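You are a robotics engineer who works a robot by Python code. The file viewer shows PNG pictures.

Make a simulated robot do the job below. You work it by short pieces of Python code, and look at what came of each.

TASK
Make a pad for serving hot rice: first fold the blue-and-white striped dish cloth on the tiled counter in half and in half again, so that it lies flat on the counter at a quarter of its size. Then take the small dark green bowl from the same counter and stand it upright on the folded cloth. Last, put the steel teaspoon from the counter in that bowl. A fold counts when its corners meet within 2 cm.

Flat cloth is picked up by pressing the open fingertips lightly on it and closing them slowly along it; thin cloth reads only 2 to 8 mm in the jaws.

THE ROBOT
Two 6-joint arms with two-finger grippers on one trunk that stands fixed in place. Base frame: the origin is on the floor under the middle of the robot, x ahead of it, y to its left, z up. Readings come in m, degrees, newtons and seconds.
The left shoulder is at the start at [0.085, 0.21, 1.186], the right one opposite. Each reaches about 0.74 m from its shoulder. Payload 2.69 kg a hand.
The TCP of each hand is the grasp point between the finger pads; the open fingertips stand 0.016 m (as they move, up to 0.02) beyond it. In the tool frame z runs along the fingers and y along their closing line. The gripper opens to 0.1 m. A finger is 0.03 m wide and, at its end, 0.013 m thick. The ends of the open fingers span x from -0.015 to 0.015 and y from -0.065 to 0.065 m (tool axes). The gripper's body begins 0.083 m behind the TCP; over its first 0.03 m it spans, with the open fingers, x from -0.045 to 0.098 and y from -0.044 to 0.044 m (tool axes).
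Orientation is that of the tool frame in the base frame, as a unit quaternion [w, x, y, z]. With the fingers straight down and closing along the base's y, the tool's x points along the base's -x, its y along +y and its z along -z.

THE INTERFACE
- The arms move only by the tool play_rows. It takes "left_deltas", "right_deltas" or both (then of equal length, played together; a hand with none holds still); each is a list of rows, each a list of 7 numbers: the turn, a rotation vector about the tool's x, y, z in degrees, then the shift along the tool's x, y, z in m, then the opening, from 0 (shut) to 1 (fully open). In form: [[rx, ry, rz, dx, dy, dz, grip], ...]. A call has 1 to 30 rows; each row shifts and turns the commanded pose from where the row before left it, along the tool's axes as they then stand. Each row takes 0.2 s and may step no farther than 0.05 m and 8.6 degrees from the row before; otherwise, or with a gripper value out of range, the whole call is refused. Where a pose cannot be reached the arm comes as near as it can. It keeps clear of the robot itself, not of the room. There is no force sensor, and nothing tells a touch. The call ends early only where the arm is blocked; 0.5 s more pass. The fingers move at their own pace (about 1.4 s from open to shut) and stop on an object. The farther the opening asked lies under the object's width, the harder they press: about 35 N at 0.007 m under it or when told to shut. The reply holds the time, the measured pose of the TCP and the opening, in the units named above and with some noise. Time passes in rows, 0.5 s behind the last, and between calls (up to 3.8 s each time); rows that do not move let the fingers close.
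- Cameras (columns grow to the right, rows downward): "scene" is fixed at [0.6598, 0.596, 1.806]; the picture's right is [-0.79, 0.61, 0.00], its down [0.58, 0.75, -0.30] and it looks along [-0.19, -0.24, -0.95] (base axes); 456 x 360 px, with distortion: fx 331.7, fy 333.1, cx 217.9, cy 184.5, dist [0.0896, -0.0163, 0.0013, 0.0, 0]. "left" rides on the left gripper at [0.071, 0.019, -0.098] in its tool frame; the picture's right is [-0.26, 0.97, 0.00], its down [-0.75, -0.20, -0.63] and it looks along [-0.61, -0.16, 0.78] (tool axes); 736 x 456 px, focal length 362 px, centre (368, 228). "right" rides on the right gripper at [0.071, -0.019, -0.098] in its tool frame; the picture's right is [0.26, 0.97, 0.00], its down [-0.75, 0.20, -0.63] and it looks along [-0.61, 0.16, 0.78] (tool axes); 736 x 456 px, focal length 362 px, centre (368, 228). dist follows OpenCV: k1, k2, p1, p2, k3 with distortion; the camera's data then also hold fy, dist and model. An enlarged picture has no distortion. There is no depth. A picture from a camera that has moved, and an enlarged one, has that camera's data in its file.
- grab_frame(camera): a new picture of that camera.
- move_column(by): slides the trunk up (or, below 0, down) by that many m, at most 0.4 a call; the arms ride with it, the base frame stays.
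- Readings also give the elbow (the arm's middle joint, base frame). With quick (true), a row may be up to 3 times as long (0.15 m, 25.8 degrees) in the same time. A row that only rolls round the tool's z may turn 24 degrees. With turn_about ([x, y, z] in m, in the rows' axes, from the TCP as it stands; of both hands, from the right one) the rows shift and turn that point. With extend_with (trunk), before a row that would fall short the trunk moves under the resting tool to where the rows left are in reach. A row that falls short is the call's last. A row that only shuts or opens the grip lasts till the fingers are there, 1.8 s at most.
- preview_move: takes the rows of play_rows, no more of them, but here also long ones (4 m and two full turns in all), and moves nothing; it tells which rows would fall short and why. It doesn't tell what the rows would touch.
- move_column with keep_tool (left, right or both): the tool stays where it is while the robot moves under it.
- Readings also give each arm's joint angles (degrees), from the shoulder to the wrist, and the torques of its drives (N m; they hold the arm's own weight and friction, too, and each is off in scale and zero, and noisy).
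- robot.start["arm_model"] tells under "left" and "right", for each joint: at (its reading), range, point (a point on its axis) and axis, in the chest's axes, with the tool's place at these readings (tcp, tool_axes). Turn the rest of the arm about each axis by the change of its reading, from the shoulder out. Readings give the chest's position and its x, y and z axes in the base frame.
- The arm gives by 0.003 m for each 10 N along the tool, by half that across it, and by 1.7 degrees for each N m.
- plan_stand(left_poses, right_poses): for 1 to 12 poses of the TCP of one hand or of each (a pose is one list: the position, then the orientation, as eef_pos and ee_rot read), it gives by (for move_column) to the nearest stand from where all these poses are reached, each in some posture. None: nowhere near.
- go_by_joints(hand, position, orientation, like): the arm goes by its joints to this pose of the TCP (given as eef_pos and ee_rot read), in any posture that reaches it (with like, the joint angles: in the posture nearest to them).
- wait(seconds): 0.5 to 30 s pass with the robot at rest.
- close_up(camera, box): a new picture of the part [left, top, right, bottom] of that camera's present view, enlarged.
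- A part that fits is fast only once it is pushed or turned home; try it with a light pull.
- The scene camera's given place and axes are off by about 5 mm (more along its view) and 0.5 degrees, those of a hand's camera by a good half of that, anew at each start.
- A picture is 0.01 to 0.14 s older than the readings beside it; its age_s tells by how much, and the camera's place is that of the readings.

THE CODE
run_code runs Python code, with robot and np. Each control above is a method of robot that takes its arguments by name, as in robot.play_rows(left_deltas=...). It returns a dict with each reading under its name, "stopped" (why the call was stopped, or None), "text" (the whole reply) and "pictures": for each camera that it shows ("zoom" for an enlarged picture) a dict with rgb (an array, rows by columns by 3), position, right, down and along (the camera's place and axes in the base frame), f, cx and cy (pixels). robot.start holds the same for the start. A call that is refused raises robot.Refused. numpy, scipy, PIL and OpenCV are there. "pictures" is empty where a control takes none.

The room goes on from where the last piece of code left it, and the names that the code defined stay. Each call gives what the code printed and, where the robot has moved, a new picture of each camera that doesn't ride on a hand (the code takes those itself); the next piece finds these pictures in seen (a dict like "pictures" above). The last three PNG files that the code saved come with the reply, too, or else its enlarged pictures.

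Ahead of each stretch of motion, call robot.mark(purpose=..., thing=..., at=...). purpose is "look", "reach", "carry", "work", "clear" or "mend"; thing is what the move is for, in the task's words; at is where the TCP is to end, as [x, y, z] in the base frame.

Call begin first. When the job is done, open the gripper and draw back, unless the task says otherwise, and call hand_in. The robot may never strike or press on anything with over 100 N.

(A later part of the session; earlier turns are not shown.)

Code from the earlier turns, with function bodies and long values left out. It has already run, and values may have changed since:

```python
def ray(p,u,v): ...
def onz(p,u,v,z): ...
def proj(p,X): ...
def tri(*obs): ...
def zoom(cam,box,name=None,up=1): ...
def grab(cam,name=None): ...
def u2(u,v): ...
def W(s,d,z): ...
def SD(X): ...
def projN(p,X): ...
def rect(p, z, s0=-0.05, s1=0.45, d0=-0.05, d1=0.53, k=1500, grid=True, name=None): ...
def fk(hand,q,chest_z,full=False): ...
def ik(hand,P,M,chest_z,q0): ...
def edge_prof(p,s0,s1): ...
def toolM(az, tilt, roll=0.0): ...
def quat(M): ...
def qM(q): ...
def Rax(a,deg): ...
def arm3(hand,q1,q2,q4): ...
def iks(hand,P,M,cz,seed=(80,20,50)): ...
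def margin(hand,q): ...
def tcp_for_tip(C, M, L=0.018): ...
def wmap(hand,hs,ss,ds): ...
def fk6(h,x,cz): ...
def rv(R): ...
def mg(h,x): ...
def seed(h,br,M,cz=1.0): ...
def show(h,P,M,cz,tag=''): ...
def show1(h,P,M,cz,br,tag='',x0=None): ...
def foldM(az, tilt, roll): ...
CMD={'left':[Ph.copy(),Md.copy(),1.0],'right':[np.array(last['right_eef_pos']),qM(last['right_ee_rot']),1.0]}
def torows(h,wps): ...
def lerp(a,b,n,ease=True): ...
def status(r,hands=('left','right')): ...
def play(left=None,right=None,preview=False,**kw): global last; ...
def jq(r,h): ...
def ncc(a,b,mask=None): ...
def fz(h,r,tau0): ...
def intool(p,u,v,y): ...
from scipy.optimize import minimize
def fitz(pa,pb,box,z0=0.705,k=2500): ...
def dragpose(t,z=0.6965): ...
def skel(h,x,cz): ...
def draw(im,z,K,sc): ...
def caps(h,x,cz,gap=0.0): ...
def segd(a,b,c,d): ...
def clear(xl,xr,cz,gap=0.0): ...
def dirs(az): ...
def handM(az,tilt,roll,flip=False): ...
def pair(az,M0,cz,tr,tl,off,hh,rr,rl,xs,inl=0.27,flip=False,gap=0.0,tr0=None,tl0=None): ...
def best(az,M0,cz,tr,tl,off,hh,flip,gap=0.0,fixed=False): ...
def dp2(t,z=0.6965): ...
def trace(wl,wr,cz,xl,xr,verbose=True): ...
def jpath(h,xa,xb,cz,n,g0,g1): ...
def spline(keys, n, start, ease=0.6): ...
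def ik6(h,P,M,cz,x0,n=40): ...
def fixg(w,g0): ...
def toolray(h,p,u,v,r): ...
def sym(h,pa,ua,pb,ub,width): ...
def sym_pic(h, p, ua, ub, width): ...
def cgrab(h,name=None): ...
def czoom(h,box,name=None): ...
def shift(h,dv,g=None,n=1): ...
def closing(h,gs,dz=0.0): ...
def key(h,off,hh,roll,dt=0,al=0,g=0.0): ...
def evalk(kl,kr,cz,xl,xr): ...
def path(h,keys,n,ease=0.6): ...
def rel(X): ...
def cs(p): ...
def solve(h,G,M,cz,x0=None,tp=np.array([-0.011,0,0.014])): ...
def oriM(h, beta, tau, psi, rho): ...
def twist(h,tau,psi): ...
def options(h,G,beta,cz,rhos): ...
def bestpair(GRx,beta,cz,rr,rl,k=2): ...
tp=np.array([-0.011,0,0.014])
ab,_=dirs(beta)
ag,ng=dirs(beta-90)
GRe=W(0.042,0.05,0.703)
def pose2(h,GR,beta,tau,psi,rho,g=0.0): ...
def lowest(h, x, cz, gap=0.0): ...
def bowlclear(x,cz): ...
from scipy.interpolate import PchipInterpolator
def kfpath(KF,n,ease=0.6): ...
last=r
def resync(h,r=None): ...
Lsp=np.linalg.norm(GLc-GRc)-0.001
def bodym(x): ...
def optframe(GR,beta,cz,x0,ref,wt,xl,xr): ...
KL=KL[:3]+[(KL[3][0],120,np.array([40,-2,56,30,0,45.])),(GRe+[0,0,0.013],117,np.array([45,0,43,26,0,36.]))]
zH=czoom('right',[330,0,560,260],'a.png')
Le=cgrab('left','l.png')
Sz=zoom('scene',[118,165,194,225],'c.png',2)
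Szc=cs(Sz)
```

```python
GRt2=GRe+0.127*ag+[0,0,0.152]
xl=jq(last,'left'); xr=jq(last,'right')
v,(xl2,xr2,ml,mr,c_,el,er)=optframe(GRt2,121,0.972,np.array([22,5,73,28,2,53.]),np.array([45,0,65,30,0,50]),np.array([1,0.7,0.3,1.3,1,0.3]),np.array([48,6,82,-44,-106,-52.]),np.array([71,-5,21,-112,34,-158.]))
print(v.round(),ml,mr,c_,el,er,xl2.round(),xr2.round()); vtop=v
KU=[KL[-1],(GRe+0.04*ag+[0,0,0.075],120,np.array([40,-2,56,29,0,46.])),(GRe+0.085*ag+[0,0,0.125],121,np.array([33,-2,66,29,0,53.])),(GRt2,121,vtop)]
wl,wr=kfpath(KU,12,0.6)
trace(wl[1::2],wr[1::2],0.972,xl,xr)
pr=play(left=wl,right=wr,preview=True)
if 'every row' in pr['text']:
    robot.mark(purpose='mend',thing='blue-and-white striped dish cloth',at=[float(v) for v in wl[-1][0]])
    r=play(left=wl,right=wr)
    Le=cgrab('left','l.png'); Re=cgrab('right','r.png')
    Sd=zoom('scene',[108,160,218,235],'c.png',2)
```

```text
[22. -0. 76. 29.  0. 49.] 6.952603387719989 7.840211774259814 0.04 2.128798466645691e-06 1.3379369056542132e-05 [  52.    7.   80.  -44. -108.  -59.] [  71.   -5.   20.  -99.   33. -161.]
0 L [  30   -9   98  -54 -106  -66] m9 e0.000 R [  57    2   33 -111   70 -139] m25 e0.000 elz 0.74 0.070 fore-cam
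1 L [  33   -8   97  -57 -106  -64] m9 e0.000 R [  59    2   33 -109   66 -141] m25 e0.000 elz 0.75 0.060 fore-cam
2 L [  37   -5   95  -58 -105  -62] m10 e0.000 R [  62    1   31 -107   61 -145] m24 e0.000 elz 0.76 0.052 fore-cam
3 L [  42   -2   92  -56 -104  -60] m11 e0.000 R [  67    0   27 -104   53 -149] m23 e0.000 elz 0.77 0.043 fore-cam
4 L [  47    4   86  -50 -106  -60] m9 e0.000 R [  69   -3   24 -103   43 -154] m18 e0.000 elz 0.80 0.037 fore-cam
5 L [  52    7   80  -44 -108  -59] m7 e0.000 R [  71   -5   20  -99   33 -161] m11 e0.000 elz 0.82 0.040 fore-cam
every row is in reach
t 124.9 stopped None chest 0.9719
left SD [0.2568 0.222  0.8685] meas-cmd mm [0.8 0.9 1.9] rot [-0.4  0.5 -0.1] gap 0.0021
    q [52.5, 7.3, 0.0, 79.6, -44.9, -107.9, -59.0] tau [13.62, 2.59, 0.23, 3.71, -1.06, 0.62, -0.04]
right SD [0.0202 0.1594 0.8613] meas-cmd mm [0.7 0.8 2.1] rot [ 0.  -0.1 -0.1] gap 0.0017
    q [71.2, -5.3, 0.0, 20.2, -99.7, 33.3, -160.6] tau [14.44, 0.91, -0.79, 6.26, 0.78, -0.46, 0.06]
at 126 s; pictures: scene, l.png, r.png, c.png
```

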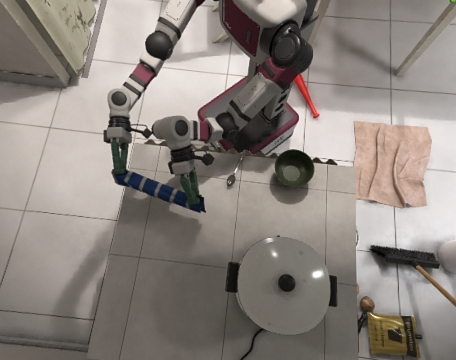

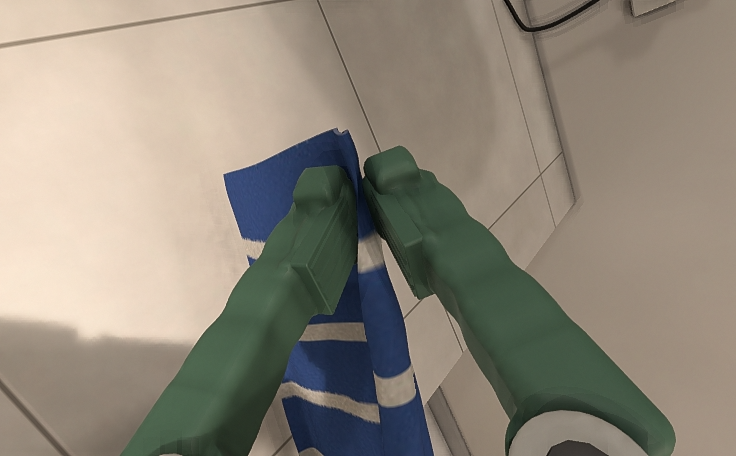

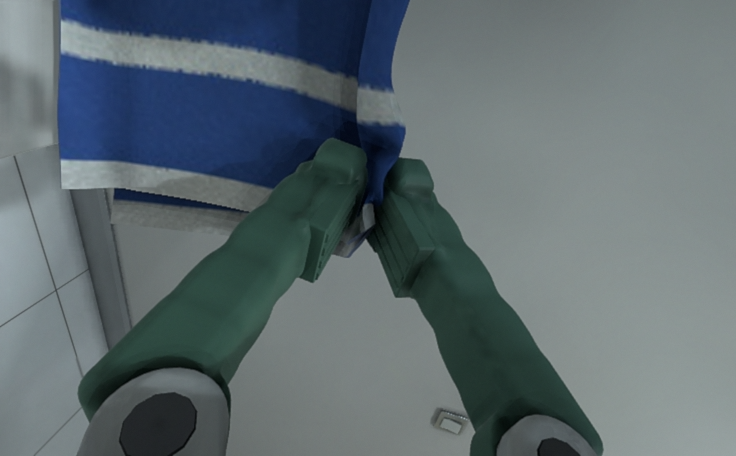

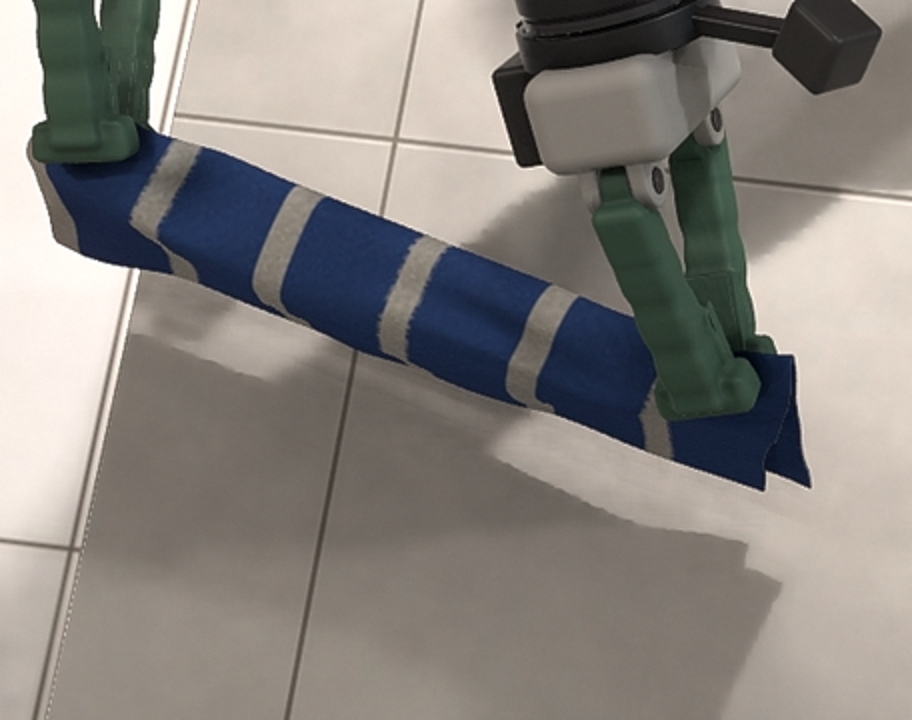

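```python
Le=cgrab('left'); Re=cgrab('right'); Sd=zoom('scene',[108,160,218,235],'c.png',2)
zl_=czoom('left',[180,110,400,456],'a.png'); zr_=czoom('right',[0,0,300,260],'b.png')
GRm=np.array(last['right_eef_pos'])+qM(last['right_ee_rot'])@tp; GLm=np.array(last['left_eef_pos'])+qM(last['left_ee_rot'])@tp
print(SD(GRm),SD(GLm),np.linalg.norm(GRm-GLm))
```

```text
[0.0113 0.1742 0.8571] [0.251  0.2343 0.8569] 0.247142145902621
at 131 s; pictures: c.png, a.png, b.png
```

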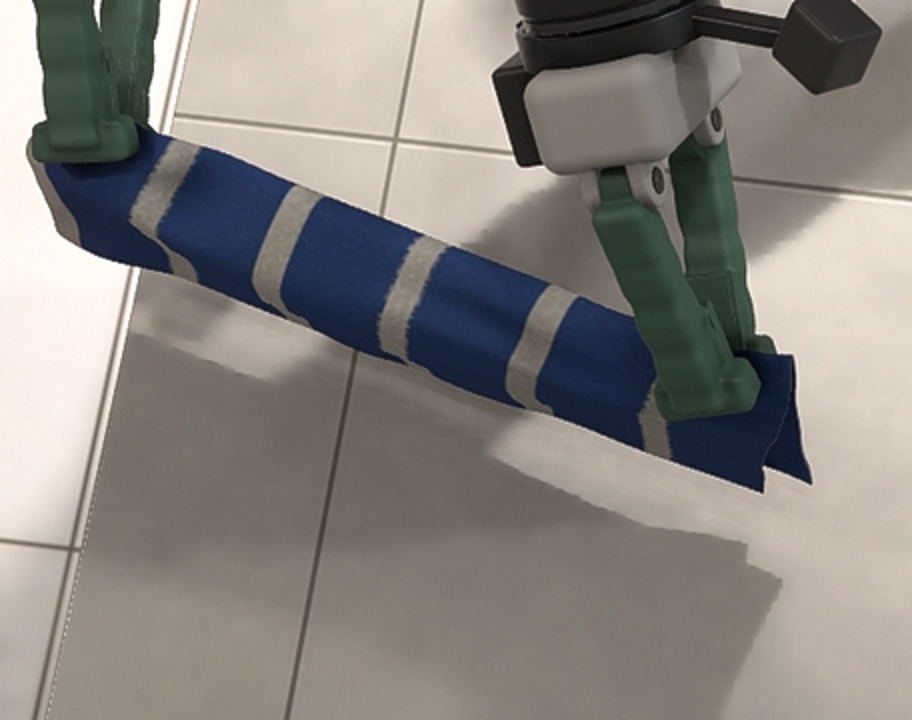

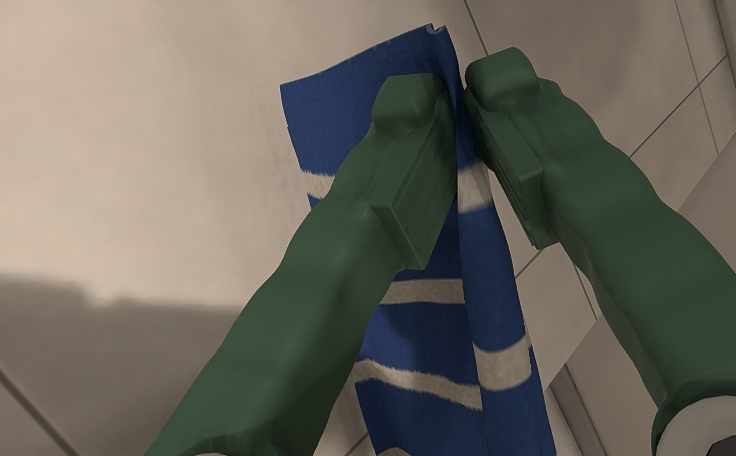

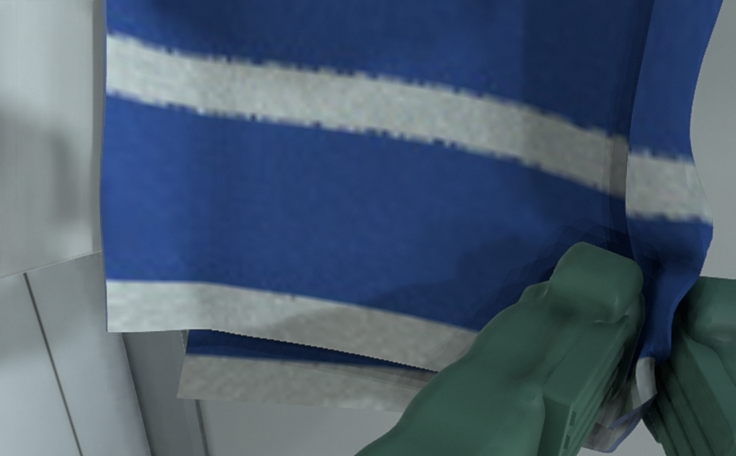

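```python
def relG(X,G): return np.array([(X-G)@ab,(X-G)@ag,X[2]-G[2]])
def onplane(p,u,v,G,off):
    o,d=ray(p,u,v); t=((G+off*ag-o)@ag)/(d@ag); return o+t*d
Sc=cs(Sd)
for nm,us,ul in (('C',(811,484),(280,85)),('D',(763,492),(287,127))):
    X,e=tri((Sc,*u2(*us)),(zl_,*ul)); print(nm,relG(X,GLm),e)
for off in (0.0,0.01,0.02):
    print(off,'B',relG(onplane(zr_,108,331,GRm,off),GRm),'A',relG(onplane(zr_,178,398,GRm,off),GRm))
X,e=tri((Sc,*u2(57,243)),(zr_,178,398)); print('A',relG(X,GRm),e)
```

```text
C [ 0.0357 -0.0091 -0.1116] [0.0002, 0.0002]
D [ 0.0168 -0.0035 -0.133 ] [0.0005, 0.0005]
0.0 B [-0.0207 -0.     -0.1284] A [-0.033  -0.     -0.1087]
0.01 B [-0.025   0.01   -0.1391] A [-0.0383  0.01   -0.1179]
0.02 B [-0.0294  0.02   -0.1497] A [-0.0436  0.02   -0.1271]
A [-0.0377  0.0081 -0.116 ] [0.0004, 0.0004]
at 131 s; pictures: none, as the robot has not moved
```

```python
dzo=-0.002
def FR(x,h,b,v): return (GRe+(0.127-x)*ag+[0,0,h+dzo],b,np.array(v,float))
K1=[(GRt2,121,vtop),FR(0.003,0.136,121,[22,1,75,29,0,50]),FR(0.018,0.125,121,[26,0,72,29,0,52]),FR(0.052,0.104,121,[34,-2,65,29,0,52])]
wl,wr=kfpath(K1,7,0.3)
trace(wl[::2],wr[::2],0.972,jq(last,'left'),jq(last,'right'))
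pr=play(left=wl,right=wr,preview=True)
if 'every row' in pr['text']:
    robot.mark(purpose='work',thing='blue-and-white striped dish cloth',at=[float(v) for v in pose2('left',GRe+[0,0,0.013],117,26,0,36)[0]])
    r=play(left=wl,right=wr)
    Le=cgrab('left','l.png'); Re=cgrab('right','r.png')
    Sd=zoom('scene',[108,150,228,235],'c.png',2)
```

```text
0 L [  50    7   81  -45 -107  -58] m8 e0.000 R [  71   -6   18  -98   33 -164] m8 e0.000 elz 0.81 0.039 fore-cam
1 L [  46    3   84  -50 -104  -57] m11 e0.000 R [  68   -4   22 -101   38 -160] m12 e0.000 elz 0.79 0.036 fore-cam
2 L [  42    0   89  -53 -103  -58] m12 e0.000 R [  66   -2   26 -104   47 -155] m17 e0.000 elz 0.77 0.040 fore-cam
3 L [  39   -3   92  -57 -103  -59] m12 e0.000 R [  64   -1   28 -104   53 -151] m21 e0.000 elz 0.76 0.045 fore-cam
every row is in reach
t 136.7 stopped None chest 0.972
left SD [0.2695 0.1701 0.8184] meas-cmd mm [0.3 0.2 2.6] rot [-0.1  0.3 -0.1] gap 0.0021
    q [39.3, -3.2, 0.0, 91.7, -57.2, -102.9, -59.0] tau [12.42, 1.22, 0.28, 3.33, -0.96, 0.54, 0.05]
right SD [0.0284 0.1072 0.8123] meas-cmd mm [ 0.2 -0.6 -0.2] rot [0.  0.1 0.4] gap 0.0017
    q [64.0, -0.6, 0.0, 27.3, -103.8, 53.3, -151.4] tau [14.46, 1.25, -0.61, 5.39, 0.98, -0.21, 0.1]
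at 138 s; pictures: scene, l.png, r.png, c.png
```

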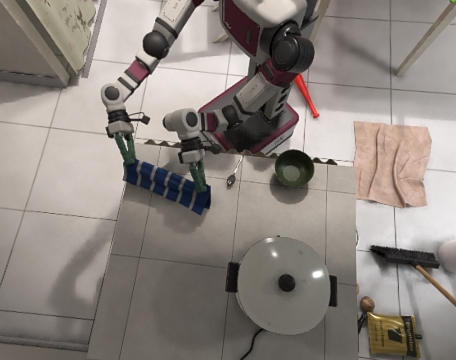

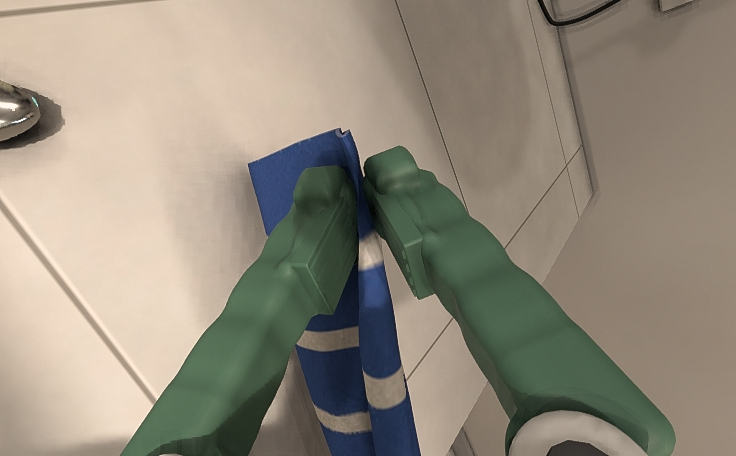

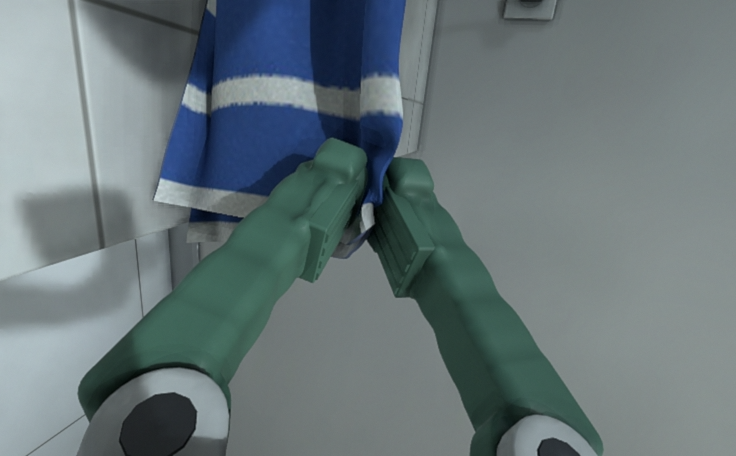

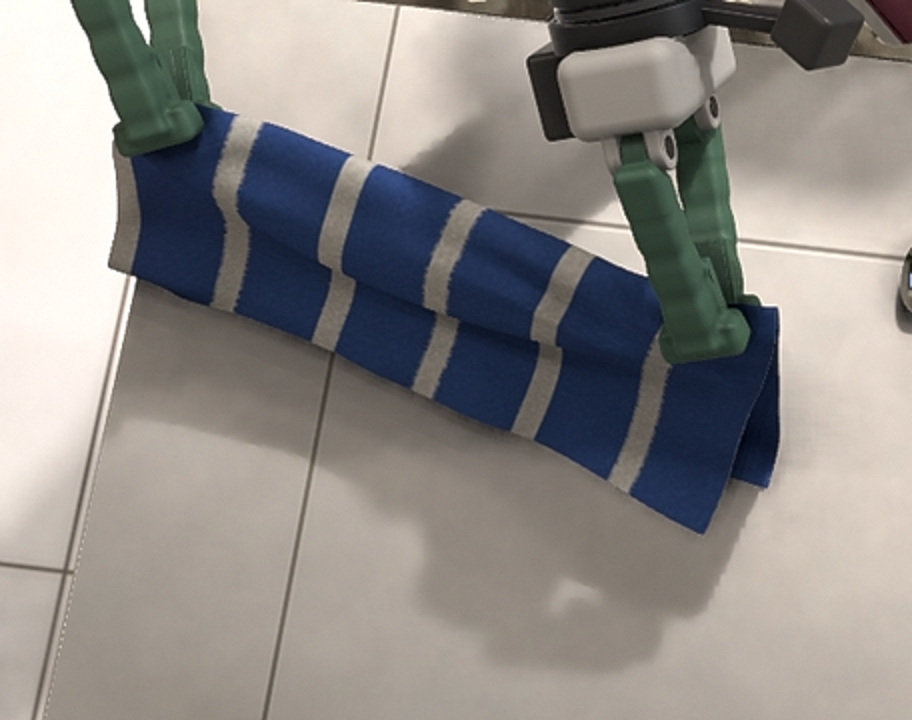

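```python
zr_=czoom('right',[100,0,380,260],'b.png'); zl_=czoom('left',[220,130,440,456],'a.png')
GRm=np.array(last['right_eef_pos'])+qM(last['right_ee_rot'])@tp; GLm=np.array(last['left_eef_pos'])+qM(last['left_ee_rot'])@tp
print('cam',relG(Re['position'],GRm))
for nm,uv in (('B',(154,201)),('B s1',(184,96)),('edge top',(208,0)),('kink s1',(208,104)),('kink s0',(195,205))):
    X=onz(Re,*uv,0.702); print(nm,SD(X),relG(X,GRm))
for nm,uv in (('C',(248,164)),('l1',(297,345)),('l2',(314,410)),('l3',(331,455))):
    X=onz(Le,*uv,0.702); print(nm,SD(X),relG(X,GLm))
Sc=cs(Sd)
for nm,uv in (('A',(108,266)),('s1',(222,308)),('s2',(322,348)),('s3',(424,395)),('D',(706,534)),('C',(768,488))):
    X=onz(Sc,*u2(*uv),0.702); print(nm,SD(X),relG(X,GRm))
```

```text
cam [ 0.0089 -0.1341  0.0446]
B [0.0129 0.124  0.702 ] [-0.0097  0.004  -0.1027]
B s1 [0.0622 0.1458 0.702 ] [ 0.0433  0.0133 -0.1027]
edge top [0.109  0.1644 0.702 ] [ 0.0932  0.02   -0.1027]
kink s1 [0.0592 0.1622 0.702 ] [ 0.0444  0.0298 -0.1027]
kink s0 [0.0056 0.1498 0.702 ] [-0.0106  0.0308 -0.1027]
C [0.2988 0.2013 0.702 ] [ 0.0387  0.0093 -0.1056]
l1 [0.186  0.1725 0.702 ] [-0.0776  0.0087 -0.1056]
l2 [0.1414 0.1607 0.702 ] [-0.1238  0.008  -0.1056]
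l3 [0.1053 0.155  0.702 ] [-0.1602  0.0112 -0.1056]
A [-0.0191  0.1466  0.702 ] [-0.0353  0.0337 -0.1027]
s1 [0.0366 0.1599 0.702 ] [ 0.022   0.0331 -0.1027]
s2 [0.0853 0.1729 0.702 ] [ 0.0724  0.034  -0.1027]
s3 [0.135  0.1889 0.702 ] [ 0.1244  0.0375 -0.1027]
D [0.2699 0.2362 0.702 ] [ 0.2668  0.0507 -0.1027]
C [0.2944 0.2121 0.702 ] [ 0.2847  0.0214 -0.1027]
at 142 s; pictures: b.png, a.png
```

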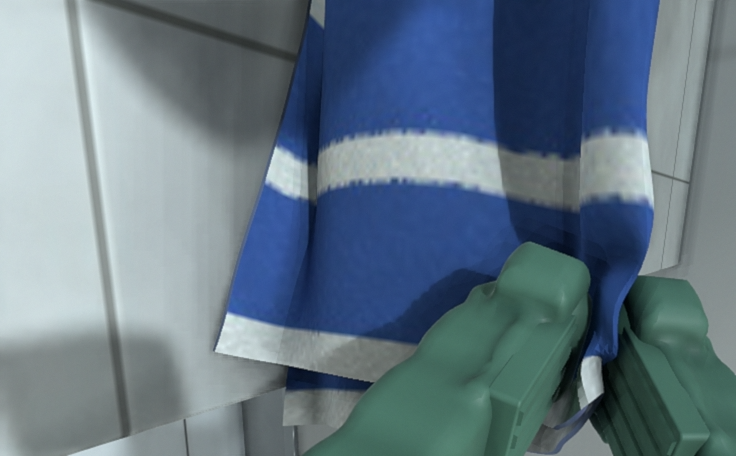

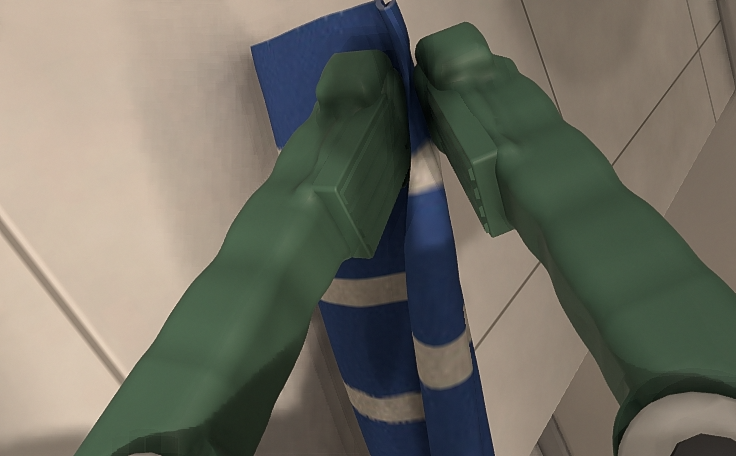

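```python
def two(xr,hr,xl,hl,vr,vl):
    GR=GRe+(0.127-xr)*ag+[0,0,hr]
    dx=xr-xl; dz=hl-hr; al=np.sqrt(Lsp**2-dx**2-dz**2)
    GL=GR+al*ab+dx*ag+[0,0,dz]; b=np.degrees(np.arctan2(*(GL-GR)[1::-1]))
    Mr_=oriM('right',b,*vr); Ml_=oriM('left',b,*vl)
    return (GL-Ml_@tp,Ml_,0.0),(GR-Mr_@tp,Mr_,0.0)
def twopath(K,n,ease=0.5):
    Y=np.array(K,float); dl=np.maximum(np.linalg.norm(np.diff(Y[:,:2],axis=0),axis=1),np.linalg.norm(np.diff(Y[:,2:4],axis=0),axis=1)); s=np.r_[0,np.cumsum(dl)]; f=PchipInterpolator(s/s[-1],Y); wl=[];wr=[]
    for t in np.arange(1,n+1)/n:
        y=f(min(1,(1-ease)*t+ease*(3*t*t-2*t**3))); l_,r_=two(*y[:4],y[4:7],y[7:10]); wl.append(l_); wr.append(r_)
    return wl,wr
k0=[0.052,0.102,0.052,0.102,34,-2,65,29,0,52]
k1=[0.032,0.148,0.072,0.083,24,-8,68,20,-8,50]
wl,wr=twopath([k0,k1],6)
trace(wl,wr,0.972,jq(last,'left'),jq(last,'right'))
pr=play(left=wl,right=wr,preview=True)
if 'every row' in pr['text']:
    robot.mark(purpose='mend',thing='blue-and-white striped dish cloth',at=[float(v) for v in wr[-1][0]])
    r=play(left=wl,right=wr)
    Le=cgrab('left','l.png'); Re=cgrab('right','r.png')
    Sd=zoom('scene',[108,150,228,235],'c.png',2)
```

```text
0 L [  38   -3   93  -57 -102  -59] m13 e0.000 R [  64   -1   28 -104   53 -151] m21 e0.000 elz 0.76 0.043 fore-cam
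1 L [  38   -4   93  -57 -102  -60] m13 e0.000 R [  65   -1   27 -103   52 -151] m21 e0.000 elz 0.76 0.041 fore-cam
2 L [  37   -5   94  -58 -102  -61] m13 e0.000 R [  67   -1   26 -103   52 -150] m22 e0.000 elz 0.76 0.040 fore-cam
3 L [  36   -6   94  -58 -102  -61] m13 e0.000 R [  68   -1   25 -102   51 -150] m22 e0.000 elz 0.75 0.040 fore-cam
4 L [  36   -7   94  -59 -102  -61] m13 e0.000 R [  70   -1   23 -101   51 -151] m21 e0.000 elz 0.75 0.040 fore-cam
5 L [  36   -8   94  -59 -102  -61] m13 e0.000 R [  71   -1   22 -100   50 -151] m20 e0.000 elz 0.75 0.041 fore-cam
every row is in reach
t 147.5 stopped None chest 0.972
left SD [0.2619 0.1474 0.7986] meas-cmd mm [ 0.2 -1.3  1.1] rot [-0.2  0.2 -0.1] gap 0.0021
    q [36.3, -7.9, 0.0, 93.5, -59.5, -101.6, -61.2] tau [11.88, -0.08, 0.25, 3.85, -1.14, 0.49, -0.02]
right SD [0.0245 0.1266 0.8582] meas-cmd mm [-0.1 -0.2  0.2] rot [-0.2 -0.5  0.1] gap 0.0017
    q [70.1, -0.6, 0.0, 23.6, -101.2, 50.2, -149.7] tau [14.07, 2.31, -0.86, 5.69, 0.99, -0.21, 0.09]
at 149 s; pictures: scene, l.png, r.png, c.png
```

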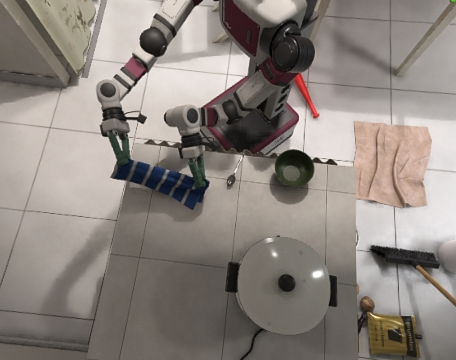

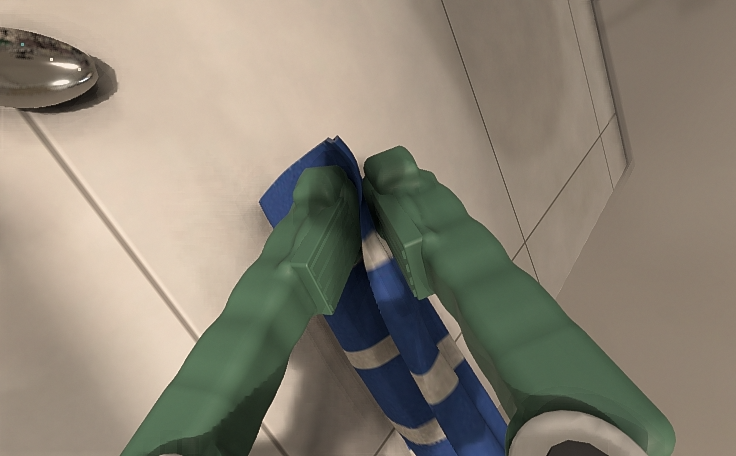

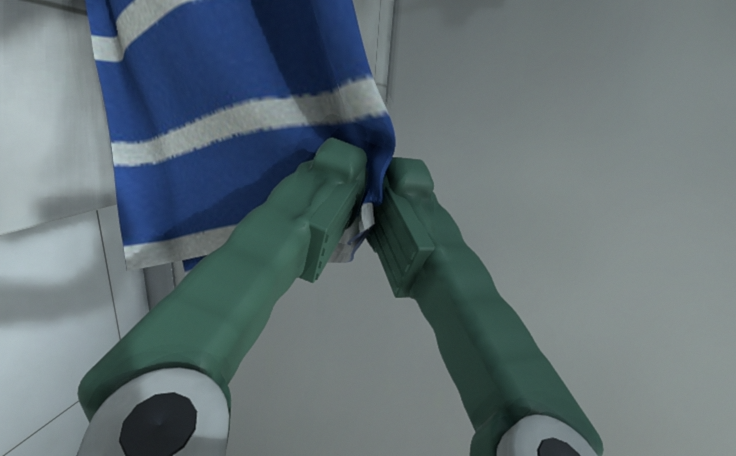

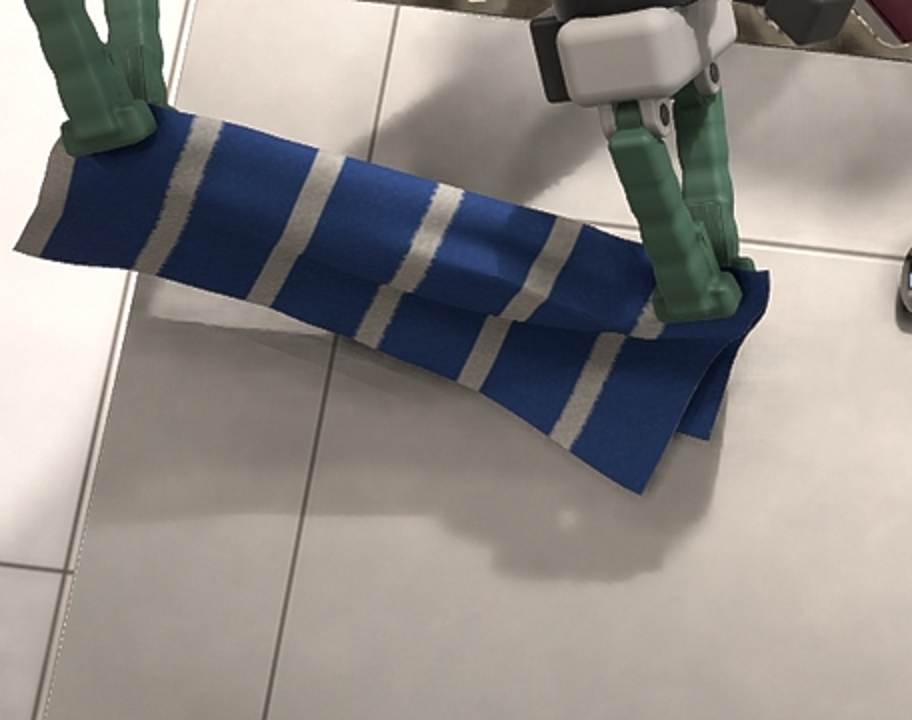

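```python
zr_=czoom('right',[20,0,300,280],'b.png'); zl_=czoom('left',[280,290,540,456],'a.png'); Le=cgrab('left'); Re=cgrab('right')
GRm=np.array(last['right_eef_pos'])+qM(last['right_ee_rot'])@tp; GLm=np.array(last['left_eef_pos'])+qM(last['left_ee_rot'])@tp
print(SD(GRm),SD(GLm),'cam',SD(Re['position']),SD(Le['position']))
for nm,uv in (('l1',(322,318)),('l2',(350,360)),('l3',(403,440))):
    X=onz(Le,*uv,0.702); print(nm,SD(X),relG(X,GLm))
```

```text
[0.0188 0.1419 0.8512] [0.2555 0.1594 0.7872] cam [0.0644 0.0127 0.8894] [0.2992 0.0797 0.889 ]
l1 [0.1946 0.1581 0.702 ] [-0.0595  0.0135 -0.0852]
l2 [0.1582 0.1597 0.702 ] [-0.0944  0.0238 -0.0852]
l3 [0.0763 0.163  0.702 ] [-0.173   0.0468 -0.0852]
at 153 s; pictures: b.png, a.png
```

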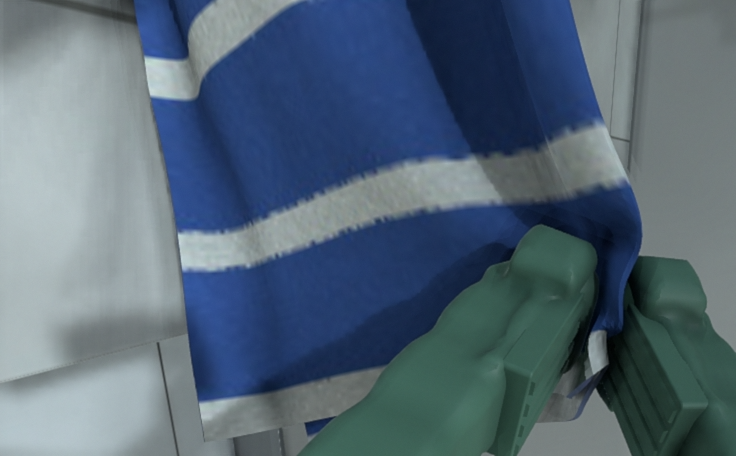

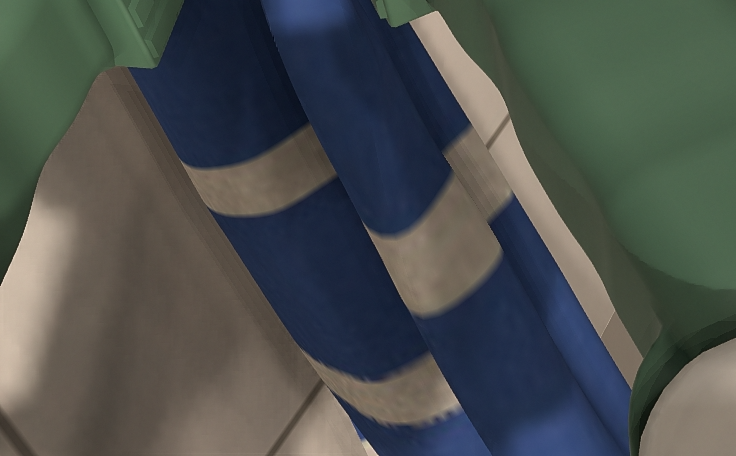

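```python
GRe0=GRe.copy()
def two(xr,hr,xl,hl,vr,vl,sh=0.0):
    GR=GRe0+(0.127-xr)*ag+[0,0,hr]+sh*ab
    dx=xr-xl; dz=hl-hr; al=np.sqrt(Lsp**2-dx**2-dz**2)
    GL=GR+al*ab-dx*(-1)*ag+[0,0,dz]; b=np.degrees(np.arctan2(*(GL-GR)[1::-1]))
    Mr_=oriM('right',b,*vr); Ml_=oriM('left',b,*vl)
    return (GL-Ml_@tp,Ml_,0.0),(GR-Mr_@tp,Mr_,0.0)
def twopath(K,n,ease=0.5):
    Y=np.array(K,float); dl=np.maximum(np.linalg.norm(np.diff(Y[:,:2],axis=0),axis=1),np.linalg.norm(np.diff(Y[:,2:4],axis=0),axis=1)); s=np.r_[0,np.cumsum(dl)]; f=PchipInterpolator(s/s[-1],Y); wl=[];wr=[]
    for t in np.arange(1,n+1)/n:
        y=f(min(1,(1-ease)*t+ease*(3*t*t-2*t**3))); l_,r_=two(*y[:4],y[4:7],y[7:10],y[10]); wl.append(l_); wr.append(r_)
    return wl,wr
k1=[0.032,0.148,0.072,0.083,24,-8,68,20,-8,50,0.0]
k15=[0.062,0.138,0.095,0.068,26,-6,62,15,-6,44,0.010]
k2=[0.09,0.112,0.108,0.05,30,-3,56,14,-3,40,0.016]
wl,wr=twopath([k1,k15,k2],6)
xl,xr=trace(wl,wr,0.972,jq(last,'left'),jq(last,'right')); print(bodym(xl))
pr=play(left=wl,right=wr,preview=True)
if 'every row' in pr['text']:
    robot.mark(purpose='work',thing='blue-and-white striped dish cloth',at=[float(v) for v in wr[-1][0]])
    r=play(left=wl,right=wr)
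    Le=cgrab('left','l.png'); Re=cgrab('right','r.png')
    Sd=zoom('scene',[108,140,228,230],'c.png',2)
```

```text
0 L [  35   -8   98  -57 -103  -64] m12 e0.000 R [  68    0   29 -106   53 -144] m23 e0.000 elz 0.75 0.045 fore-cam
1 L [  34   -7  102  -53 -106  -66] m9 e0.000 R [  65    0   36 -112   56 -137] m23 e0.000 elz 0.75 0.050 fore-cam
2 L [  33   -7  105  -51 -108  -68] m7 e0.000 R [  63    0   42 -116   60 -132] m23 e0.000 elz 0.74 0.054 fore-cam
3 L [  31   -7  108  -48 -109  -69] m6 e0.000 R [  61    0   47 -119   63 -128] m23 e0.000 elz 0.74 0.058 fore-cam
4 L [  30   -6  109  -47 -110  -69] m5 e0.000 R [  60    0   49 -121   66 -126] m23 e0.000 elz 0.74 0.063 fore-cam
5 L [  30   -6  110  -45 -111  -69] m4 e0.000 R [  59    0   50 -122   67 -126] m23 e0.000 elz 0.73 0.066 fore-cam
3.4372110765388477
every row is in reach
t 159.1 stopped None chest 0.972
left SD [0.2941 0.1216 0.7656] meas-cmd mm [-0.5  1.  -0.1] rot [-0.2  0.4 -0. ] gap 0.0021
    q [29.7, -6.3, 0.0, 110.0, -46.1, -110.2, -69.2] tau [9.8, -0.13, 0.24, 3.37, -0.94, 0.64, 0.02]
right SD [0.053  0.0771 0.8245] meas-cmd mm [ 1.3  0.5 -0.5] rot [-0.1 -0.1  0.2] gap 0.0017
    q [58.4, 0.1, 0.0, 50.5, -121.9, 66.8, -125.2] tau [13.43, 0.76, -0.57, 5.35, 1.17, -0.64, 0.06]
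at 160 s; pictures: scene, l.png, r.png, c.png
```

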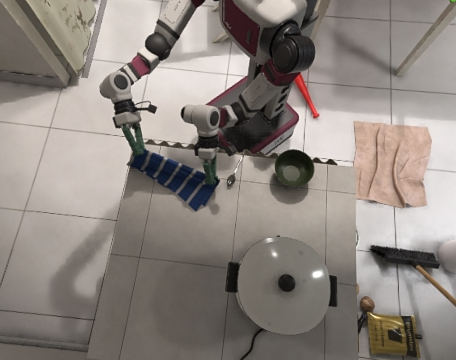

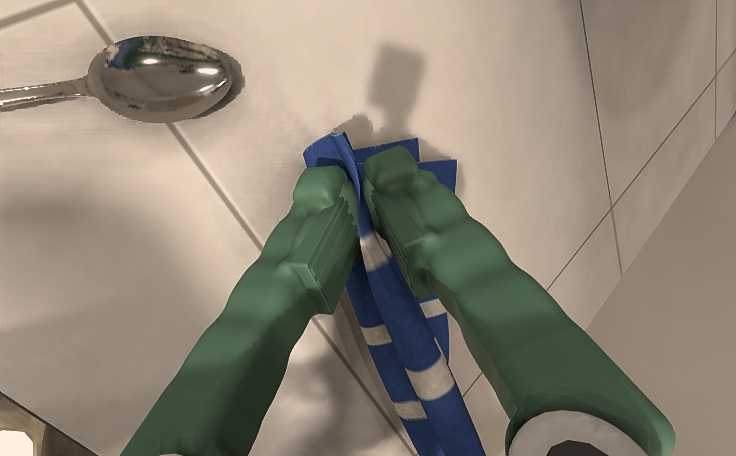

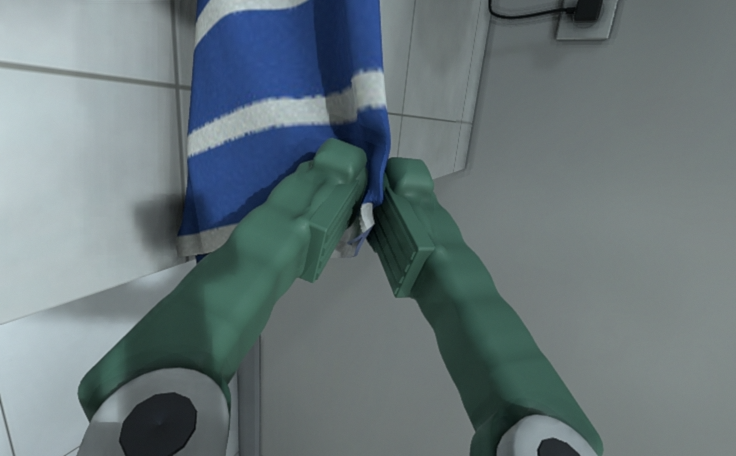

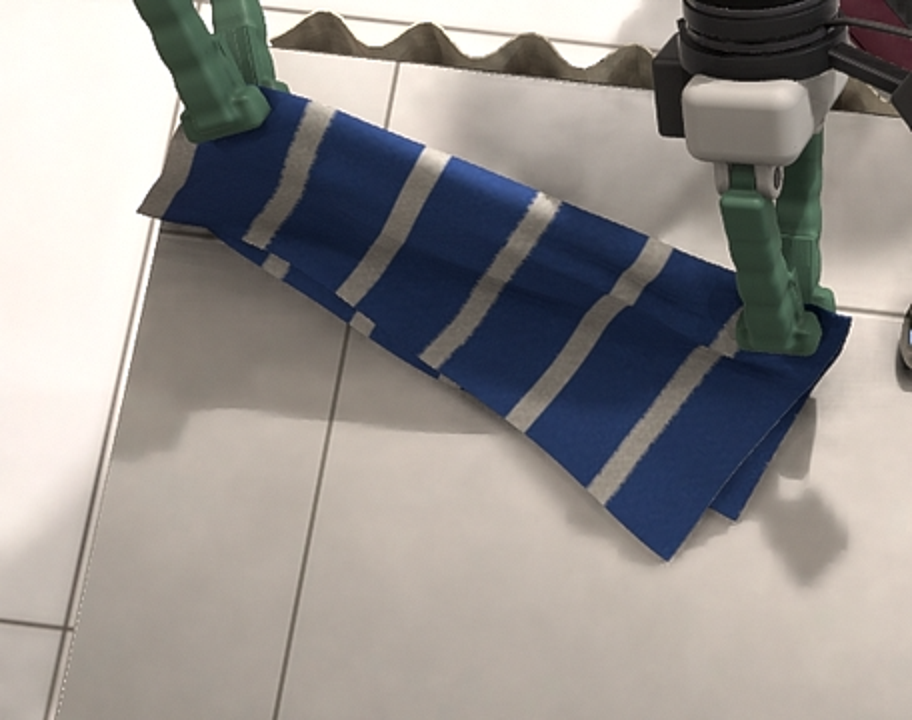

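```python
Sc=cs(Sd)
for nm,uv in (('A',(137,212)),('b1',(275,274)),('b2',(360,332)),('D',(668,561)),('C',(739,520))): print(nm,SD(onz(Sc,*u2(*uv),0.702)))
print('B',SD(onz(Re,177,248,0.702)))
GRm=np.array(last['right_eef_pos'])+qM(last['right_ee_rot'])@tp; GLm=np.array(last['left_eef_pos'])+qM(last['left_ee_rot'])@tp; print(SD(GRm),SD(GLm))
def opt1(h,G,beta,cz,ref,x0,other=None):
    def f(v,det=False):
        M=oriM(h,beta,*v); x,e,_=ik6(h,G-M@tp,M,cz,x0,20); m=min(mg(h,x),x[2]-12)
        c_=0.1 if other is None else (clear(x,other,cz) if h=='left' else clear(other,x,cz))[0]
        if det: return x,m,e,c_
        return (np.array([1.2,1,0.3])*(v-ref)**2).sum()/100+max(0,7-m)**2+3000*e+(4*max(0,0.5-bodym(x))**2 if h=='left' else 0)+(max(0,0.04-c_)*300)**2
    r=minimize(f,ref,method='Nelder-Mead',options=dict(initial_simplex=np.vstack([ref,ref-8*np.eye(3)]),maxfev=200,xatol=0.5,fatol=0.02))
    return r.x,f(r.x,True)
for cz in (1.05,1.10):
    xl=jq(last,'left'); xr=jq(last,'right')
    xl,e1_,_=ik6('left',CMD['left'][0],CMD['left'][1],cz,xl); xr,e2_,_=ik6('right',CMD['right'][0],CMD['right'][1],cz,xr); print(cz,xl.round(),xr.round(),round(e1_,4),round(e2_,4),bodym(xl).round(),clear(xl,xr,cz))
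    for GR,b,hl in ((W(0.047,0.068,0.795),123,0.02),(W(0.035,0.05,0.75),131,0.013),(W(0.03,0.04,0.716),139,0.013),(W(0.02,0.06,0.716),147,0.013)):
        dz=0.703+hl-GR[2]; GL=GR+np.sqrt(Lsp**2-dz**2)*dirs(b)[0]+[0,0,dz]
        vr,(xr,mr,er,_)=opt1('right',GR,b,cz,np.array([45+np.degrees(np.arcsin(dz/Lsp)),0,45.]),xr)
        vl,(xl,ml,el,c_)=opt1('left',GL,b,cz,np.array([30+np.degrees(np.arcsin(dz/Lsp)),0,35.]),xl,xr)
        print('  ',b,SD(GL).round(3),'R',vr.round(),xr.round(),'m%.0f e%.3f'%(mr,er),'L',vl.round(),xl.round(),'m%.0f e%.3f c%.3f'%(ml,el,c_),bodym(xl).round())
```

```text
A [-0.0172  0.0917  0.702 ]
b1 [0.0522 0.1138 0.702 ]
b2 [0.0961 0.1366 0.702 ]
D [0.2513 0.225  0.702 ]
C [0.28   0.2025 0.702 ]
B [0.0072 0.0903 0.702 ]
[0.048  0.091  0.8145] [0.2853 0.1304 0.7529]
1.05 [ 19.  -9. 103. -45. -95. -61.] [  54.   -2.   40. -118.   59. -140.] 0.0 0.0 -3.0 (np.float64(0.071), 'fore', 'cam')
   123 [0.278 0.117 0.723] R [28.  0. 45.] [  53.   -2.   46. -131.   68. -126.] m21 e0.000 L [13.  0. 30.] [  21.   -6.  101.  -35. -103.  -59.] m12 e0.000 c0.066 1.0
   131 [0.279 0.067 0.716] R [33. -0. 50.] [  58.    2.   19. -110.   65. -159.] m7 e0.000 L [-10.  -3.  22.] [  11.   -4.  121.  -11. -108.  -56.] m7 e0.000 c0.190 0.0
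   139 [0.276 0.023 0.716] R [24. -1. 50.] [  55.    1.   19. -113.   62. -164.] m7 e0.000 L [  55. -121.  -38.] [   6.   -2.  130.    5. -109. -149.] m6 e0.000 c0.202 0.0
   147 [0.262 0.009 0.716] R [11. -2. 51.] [  56.   -0.   19. -117.   54. -165.] m7 e0.000 L [  32. -120.  -64.] [  19.   28.  104.   73. -110. -114.] m5 e0.000 c0.187 34.0
1.1 [ 14. -10.  96. -45. -86. -54.] [  54.   -4.   28. -111.   53. -153.] 0.0 0.0 -5.0 (np.float64(0.075), 'fore', 'cam')
   123 [0.278 0.117 0.723] R [28.  0. 45.] [  52.   -3.   36. -128.   60. -135.] m20 e0.000 L [13.  0. 27.] [ 18.  -6.  93. -31. -96. -55.] m17 e0.000 c0.068 1.0
   131 [0.279 0.067 0.716] R [26. -1. 51.] [  52.   -1.   19. -110.   55. -164.] m7 e0.000 L [  4. -20.  14.] [  17.   -5.  101.  -19. -108.  -70.] m7 e0.000 c0.134 0.0
   139 [0.276 0.023 0.716] R [16. -2. 49.] [  50.   -1.   19. -117.   50. -165.] m7 e0.000 L [35.  9. 17.] [  31.  -13.   67.  -37. -122.  -22.] m-7 e0.000 c0.037 -3.0
   147 [0.262 0.009 0.716] R [ 1. -3. 49.] [  51.   -4.   19. -122.   41. -165.] m7 e0.000 L [ 12. -89. -10.] [  19.   -8.  102.  -10. -119. -119.] m-4 e0.000 c0.123 -2.0
at 160 s; pictures: none, as the robot has not moved
```

```python
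zr_=czoom('right',[110,130,300,290],'b.png'); Sz=zoom('scene',[122,145,186,195],'c.png',2)
```

```text
at 164 s; pictures: b.png, c.png
```

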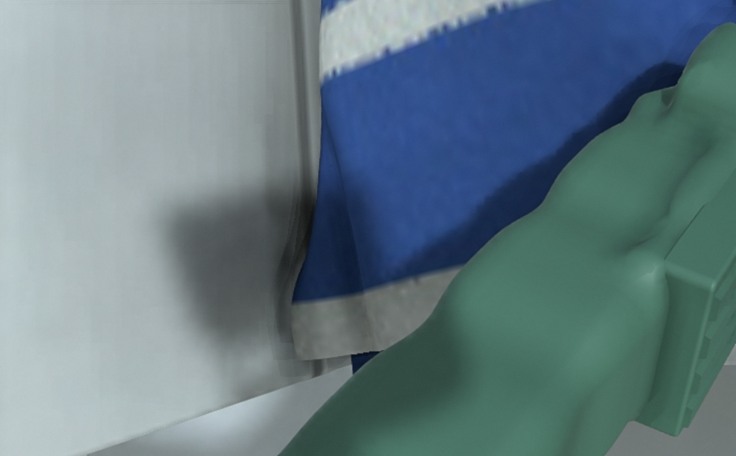

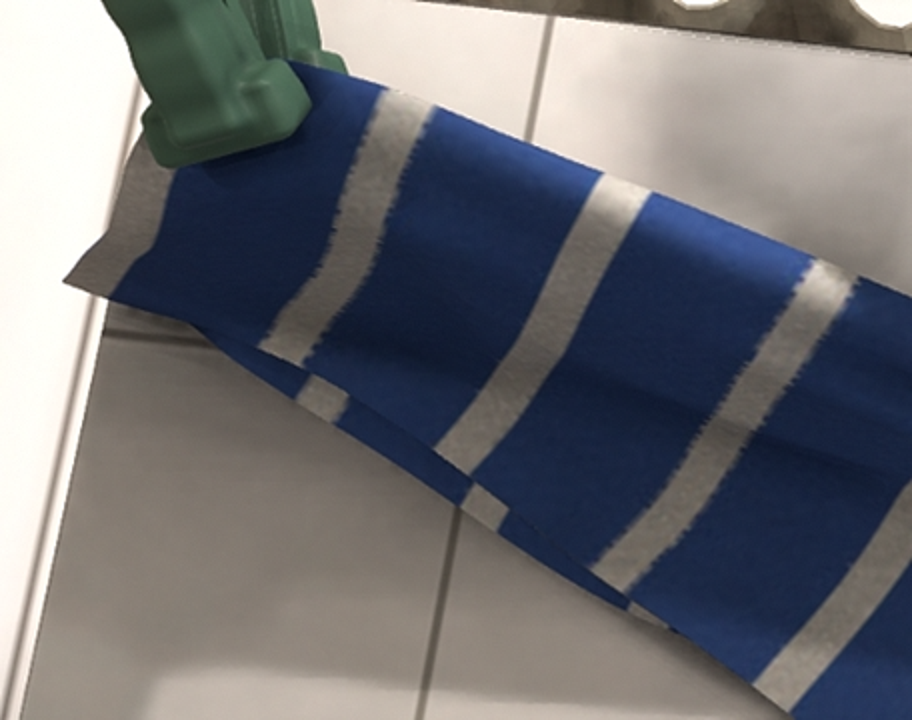

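```python
k3=[0.094,0.072,0.116,0.028,37,-2,52,16,-2,38,0.014]
wl,wr=twopath([k2,k3],5)
xl,xr=trace(wl,wr,0.972,jq(last,'left'),jq(last,'right')); print(bodym(xl))
pr=play(left=wl,right=wr,preview=True)
if 'every row' in pr['text']:
    r=play(left=wl,right=wr)
    Le=cgrab('left','l.png'); Re=cgrab('right','r.png')
    Sd=zoom('scene',[108,135,228,225],'c.png',2)
```

```text
0 L [  29   -6  110  -46 -110  -69] m5 e0.000 R [  59    0   48 -120   67 -128] m23 e0.000 elz 0.73 0.069 fore-cam
1 L [  29   -7  109  -46 -110  -68] m5 e0.000 R [  60    1   44 -118   67 -131] m24 e0.000 elz 0.73 0.073 fore-cam
2 L [  28   -7  109  -47 -110  -67] m5 e0.000 R [  61    1   39 -115   68 -135] m24 e0.000 elz 0.73 0.077 fore-cam
3 L [  28   -7  108  -47 -110  -66] m5 e0.000 R [  62    1   34 -113   68 -138] m24 e0.000 elz 0.73 0.080 fore-cam
4 L [  27   -8  107  -47 -109  -66] m6 e0.000 R [  63    1   30 -111   68 -141] m24 e0.000 elz 0.73 0.083 fore-cam
1.1229663101489216
every row is in reach
t 169.8 stopped None chest 0.972
left SD [0.2949 0.1141 0.7453] meas-cmd mm [ 0.9 -0.5  1.2] rot [-0.2  0.3 -0.2] gap 0.0021
    q [27.7, -8.0, 0.0, 107.4, -47.9, -109.4, -66.1] tau [10.14, 0.54, 0.34, 3.14, -0.9, 0.37, 0.02]
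right SD [0.0491 0.0726 0.787 ] meas-cmd mm [1.4 0.  1. ] rot [-0.1 -0.1  0.2] gap 0.0017
    q [63.5, 1.2, 0.0, 29.6, -111.2, 67.8, -140.9] tau [13.74, 1.37, -0.65, 5.35, 1.03, -0.32, 0.15]
at 171 s; pictures: scene, l.png, r.png, c.png
```

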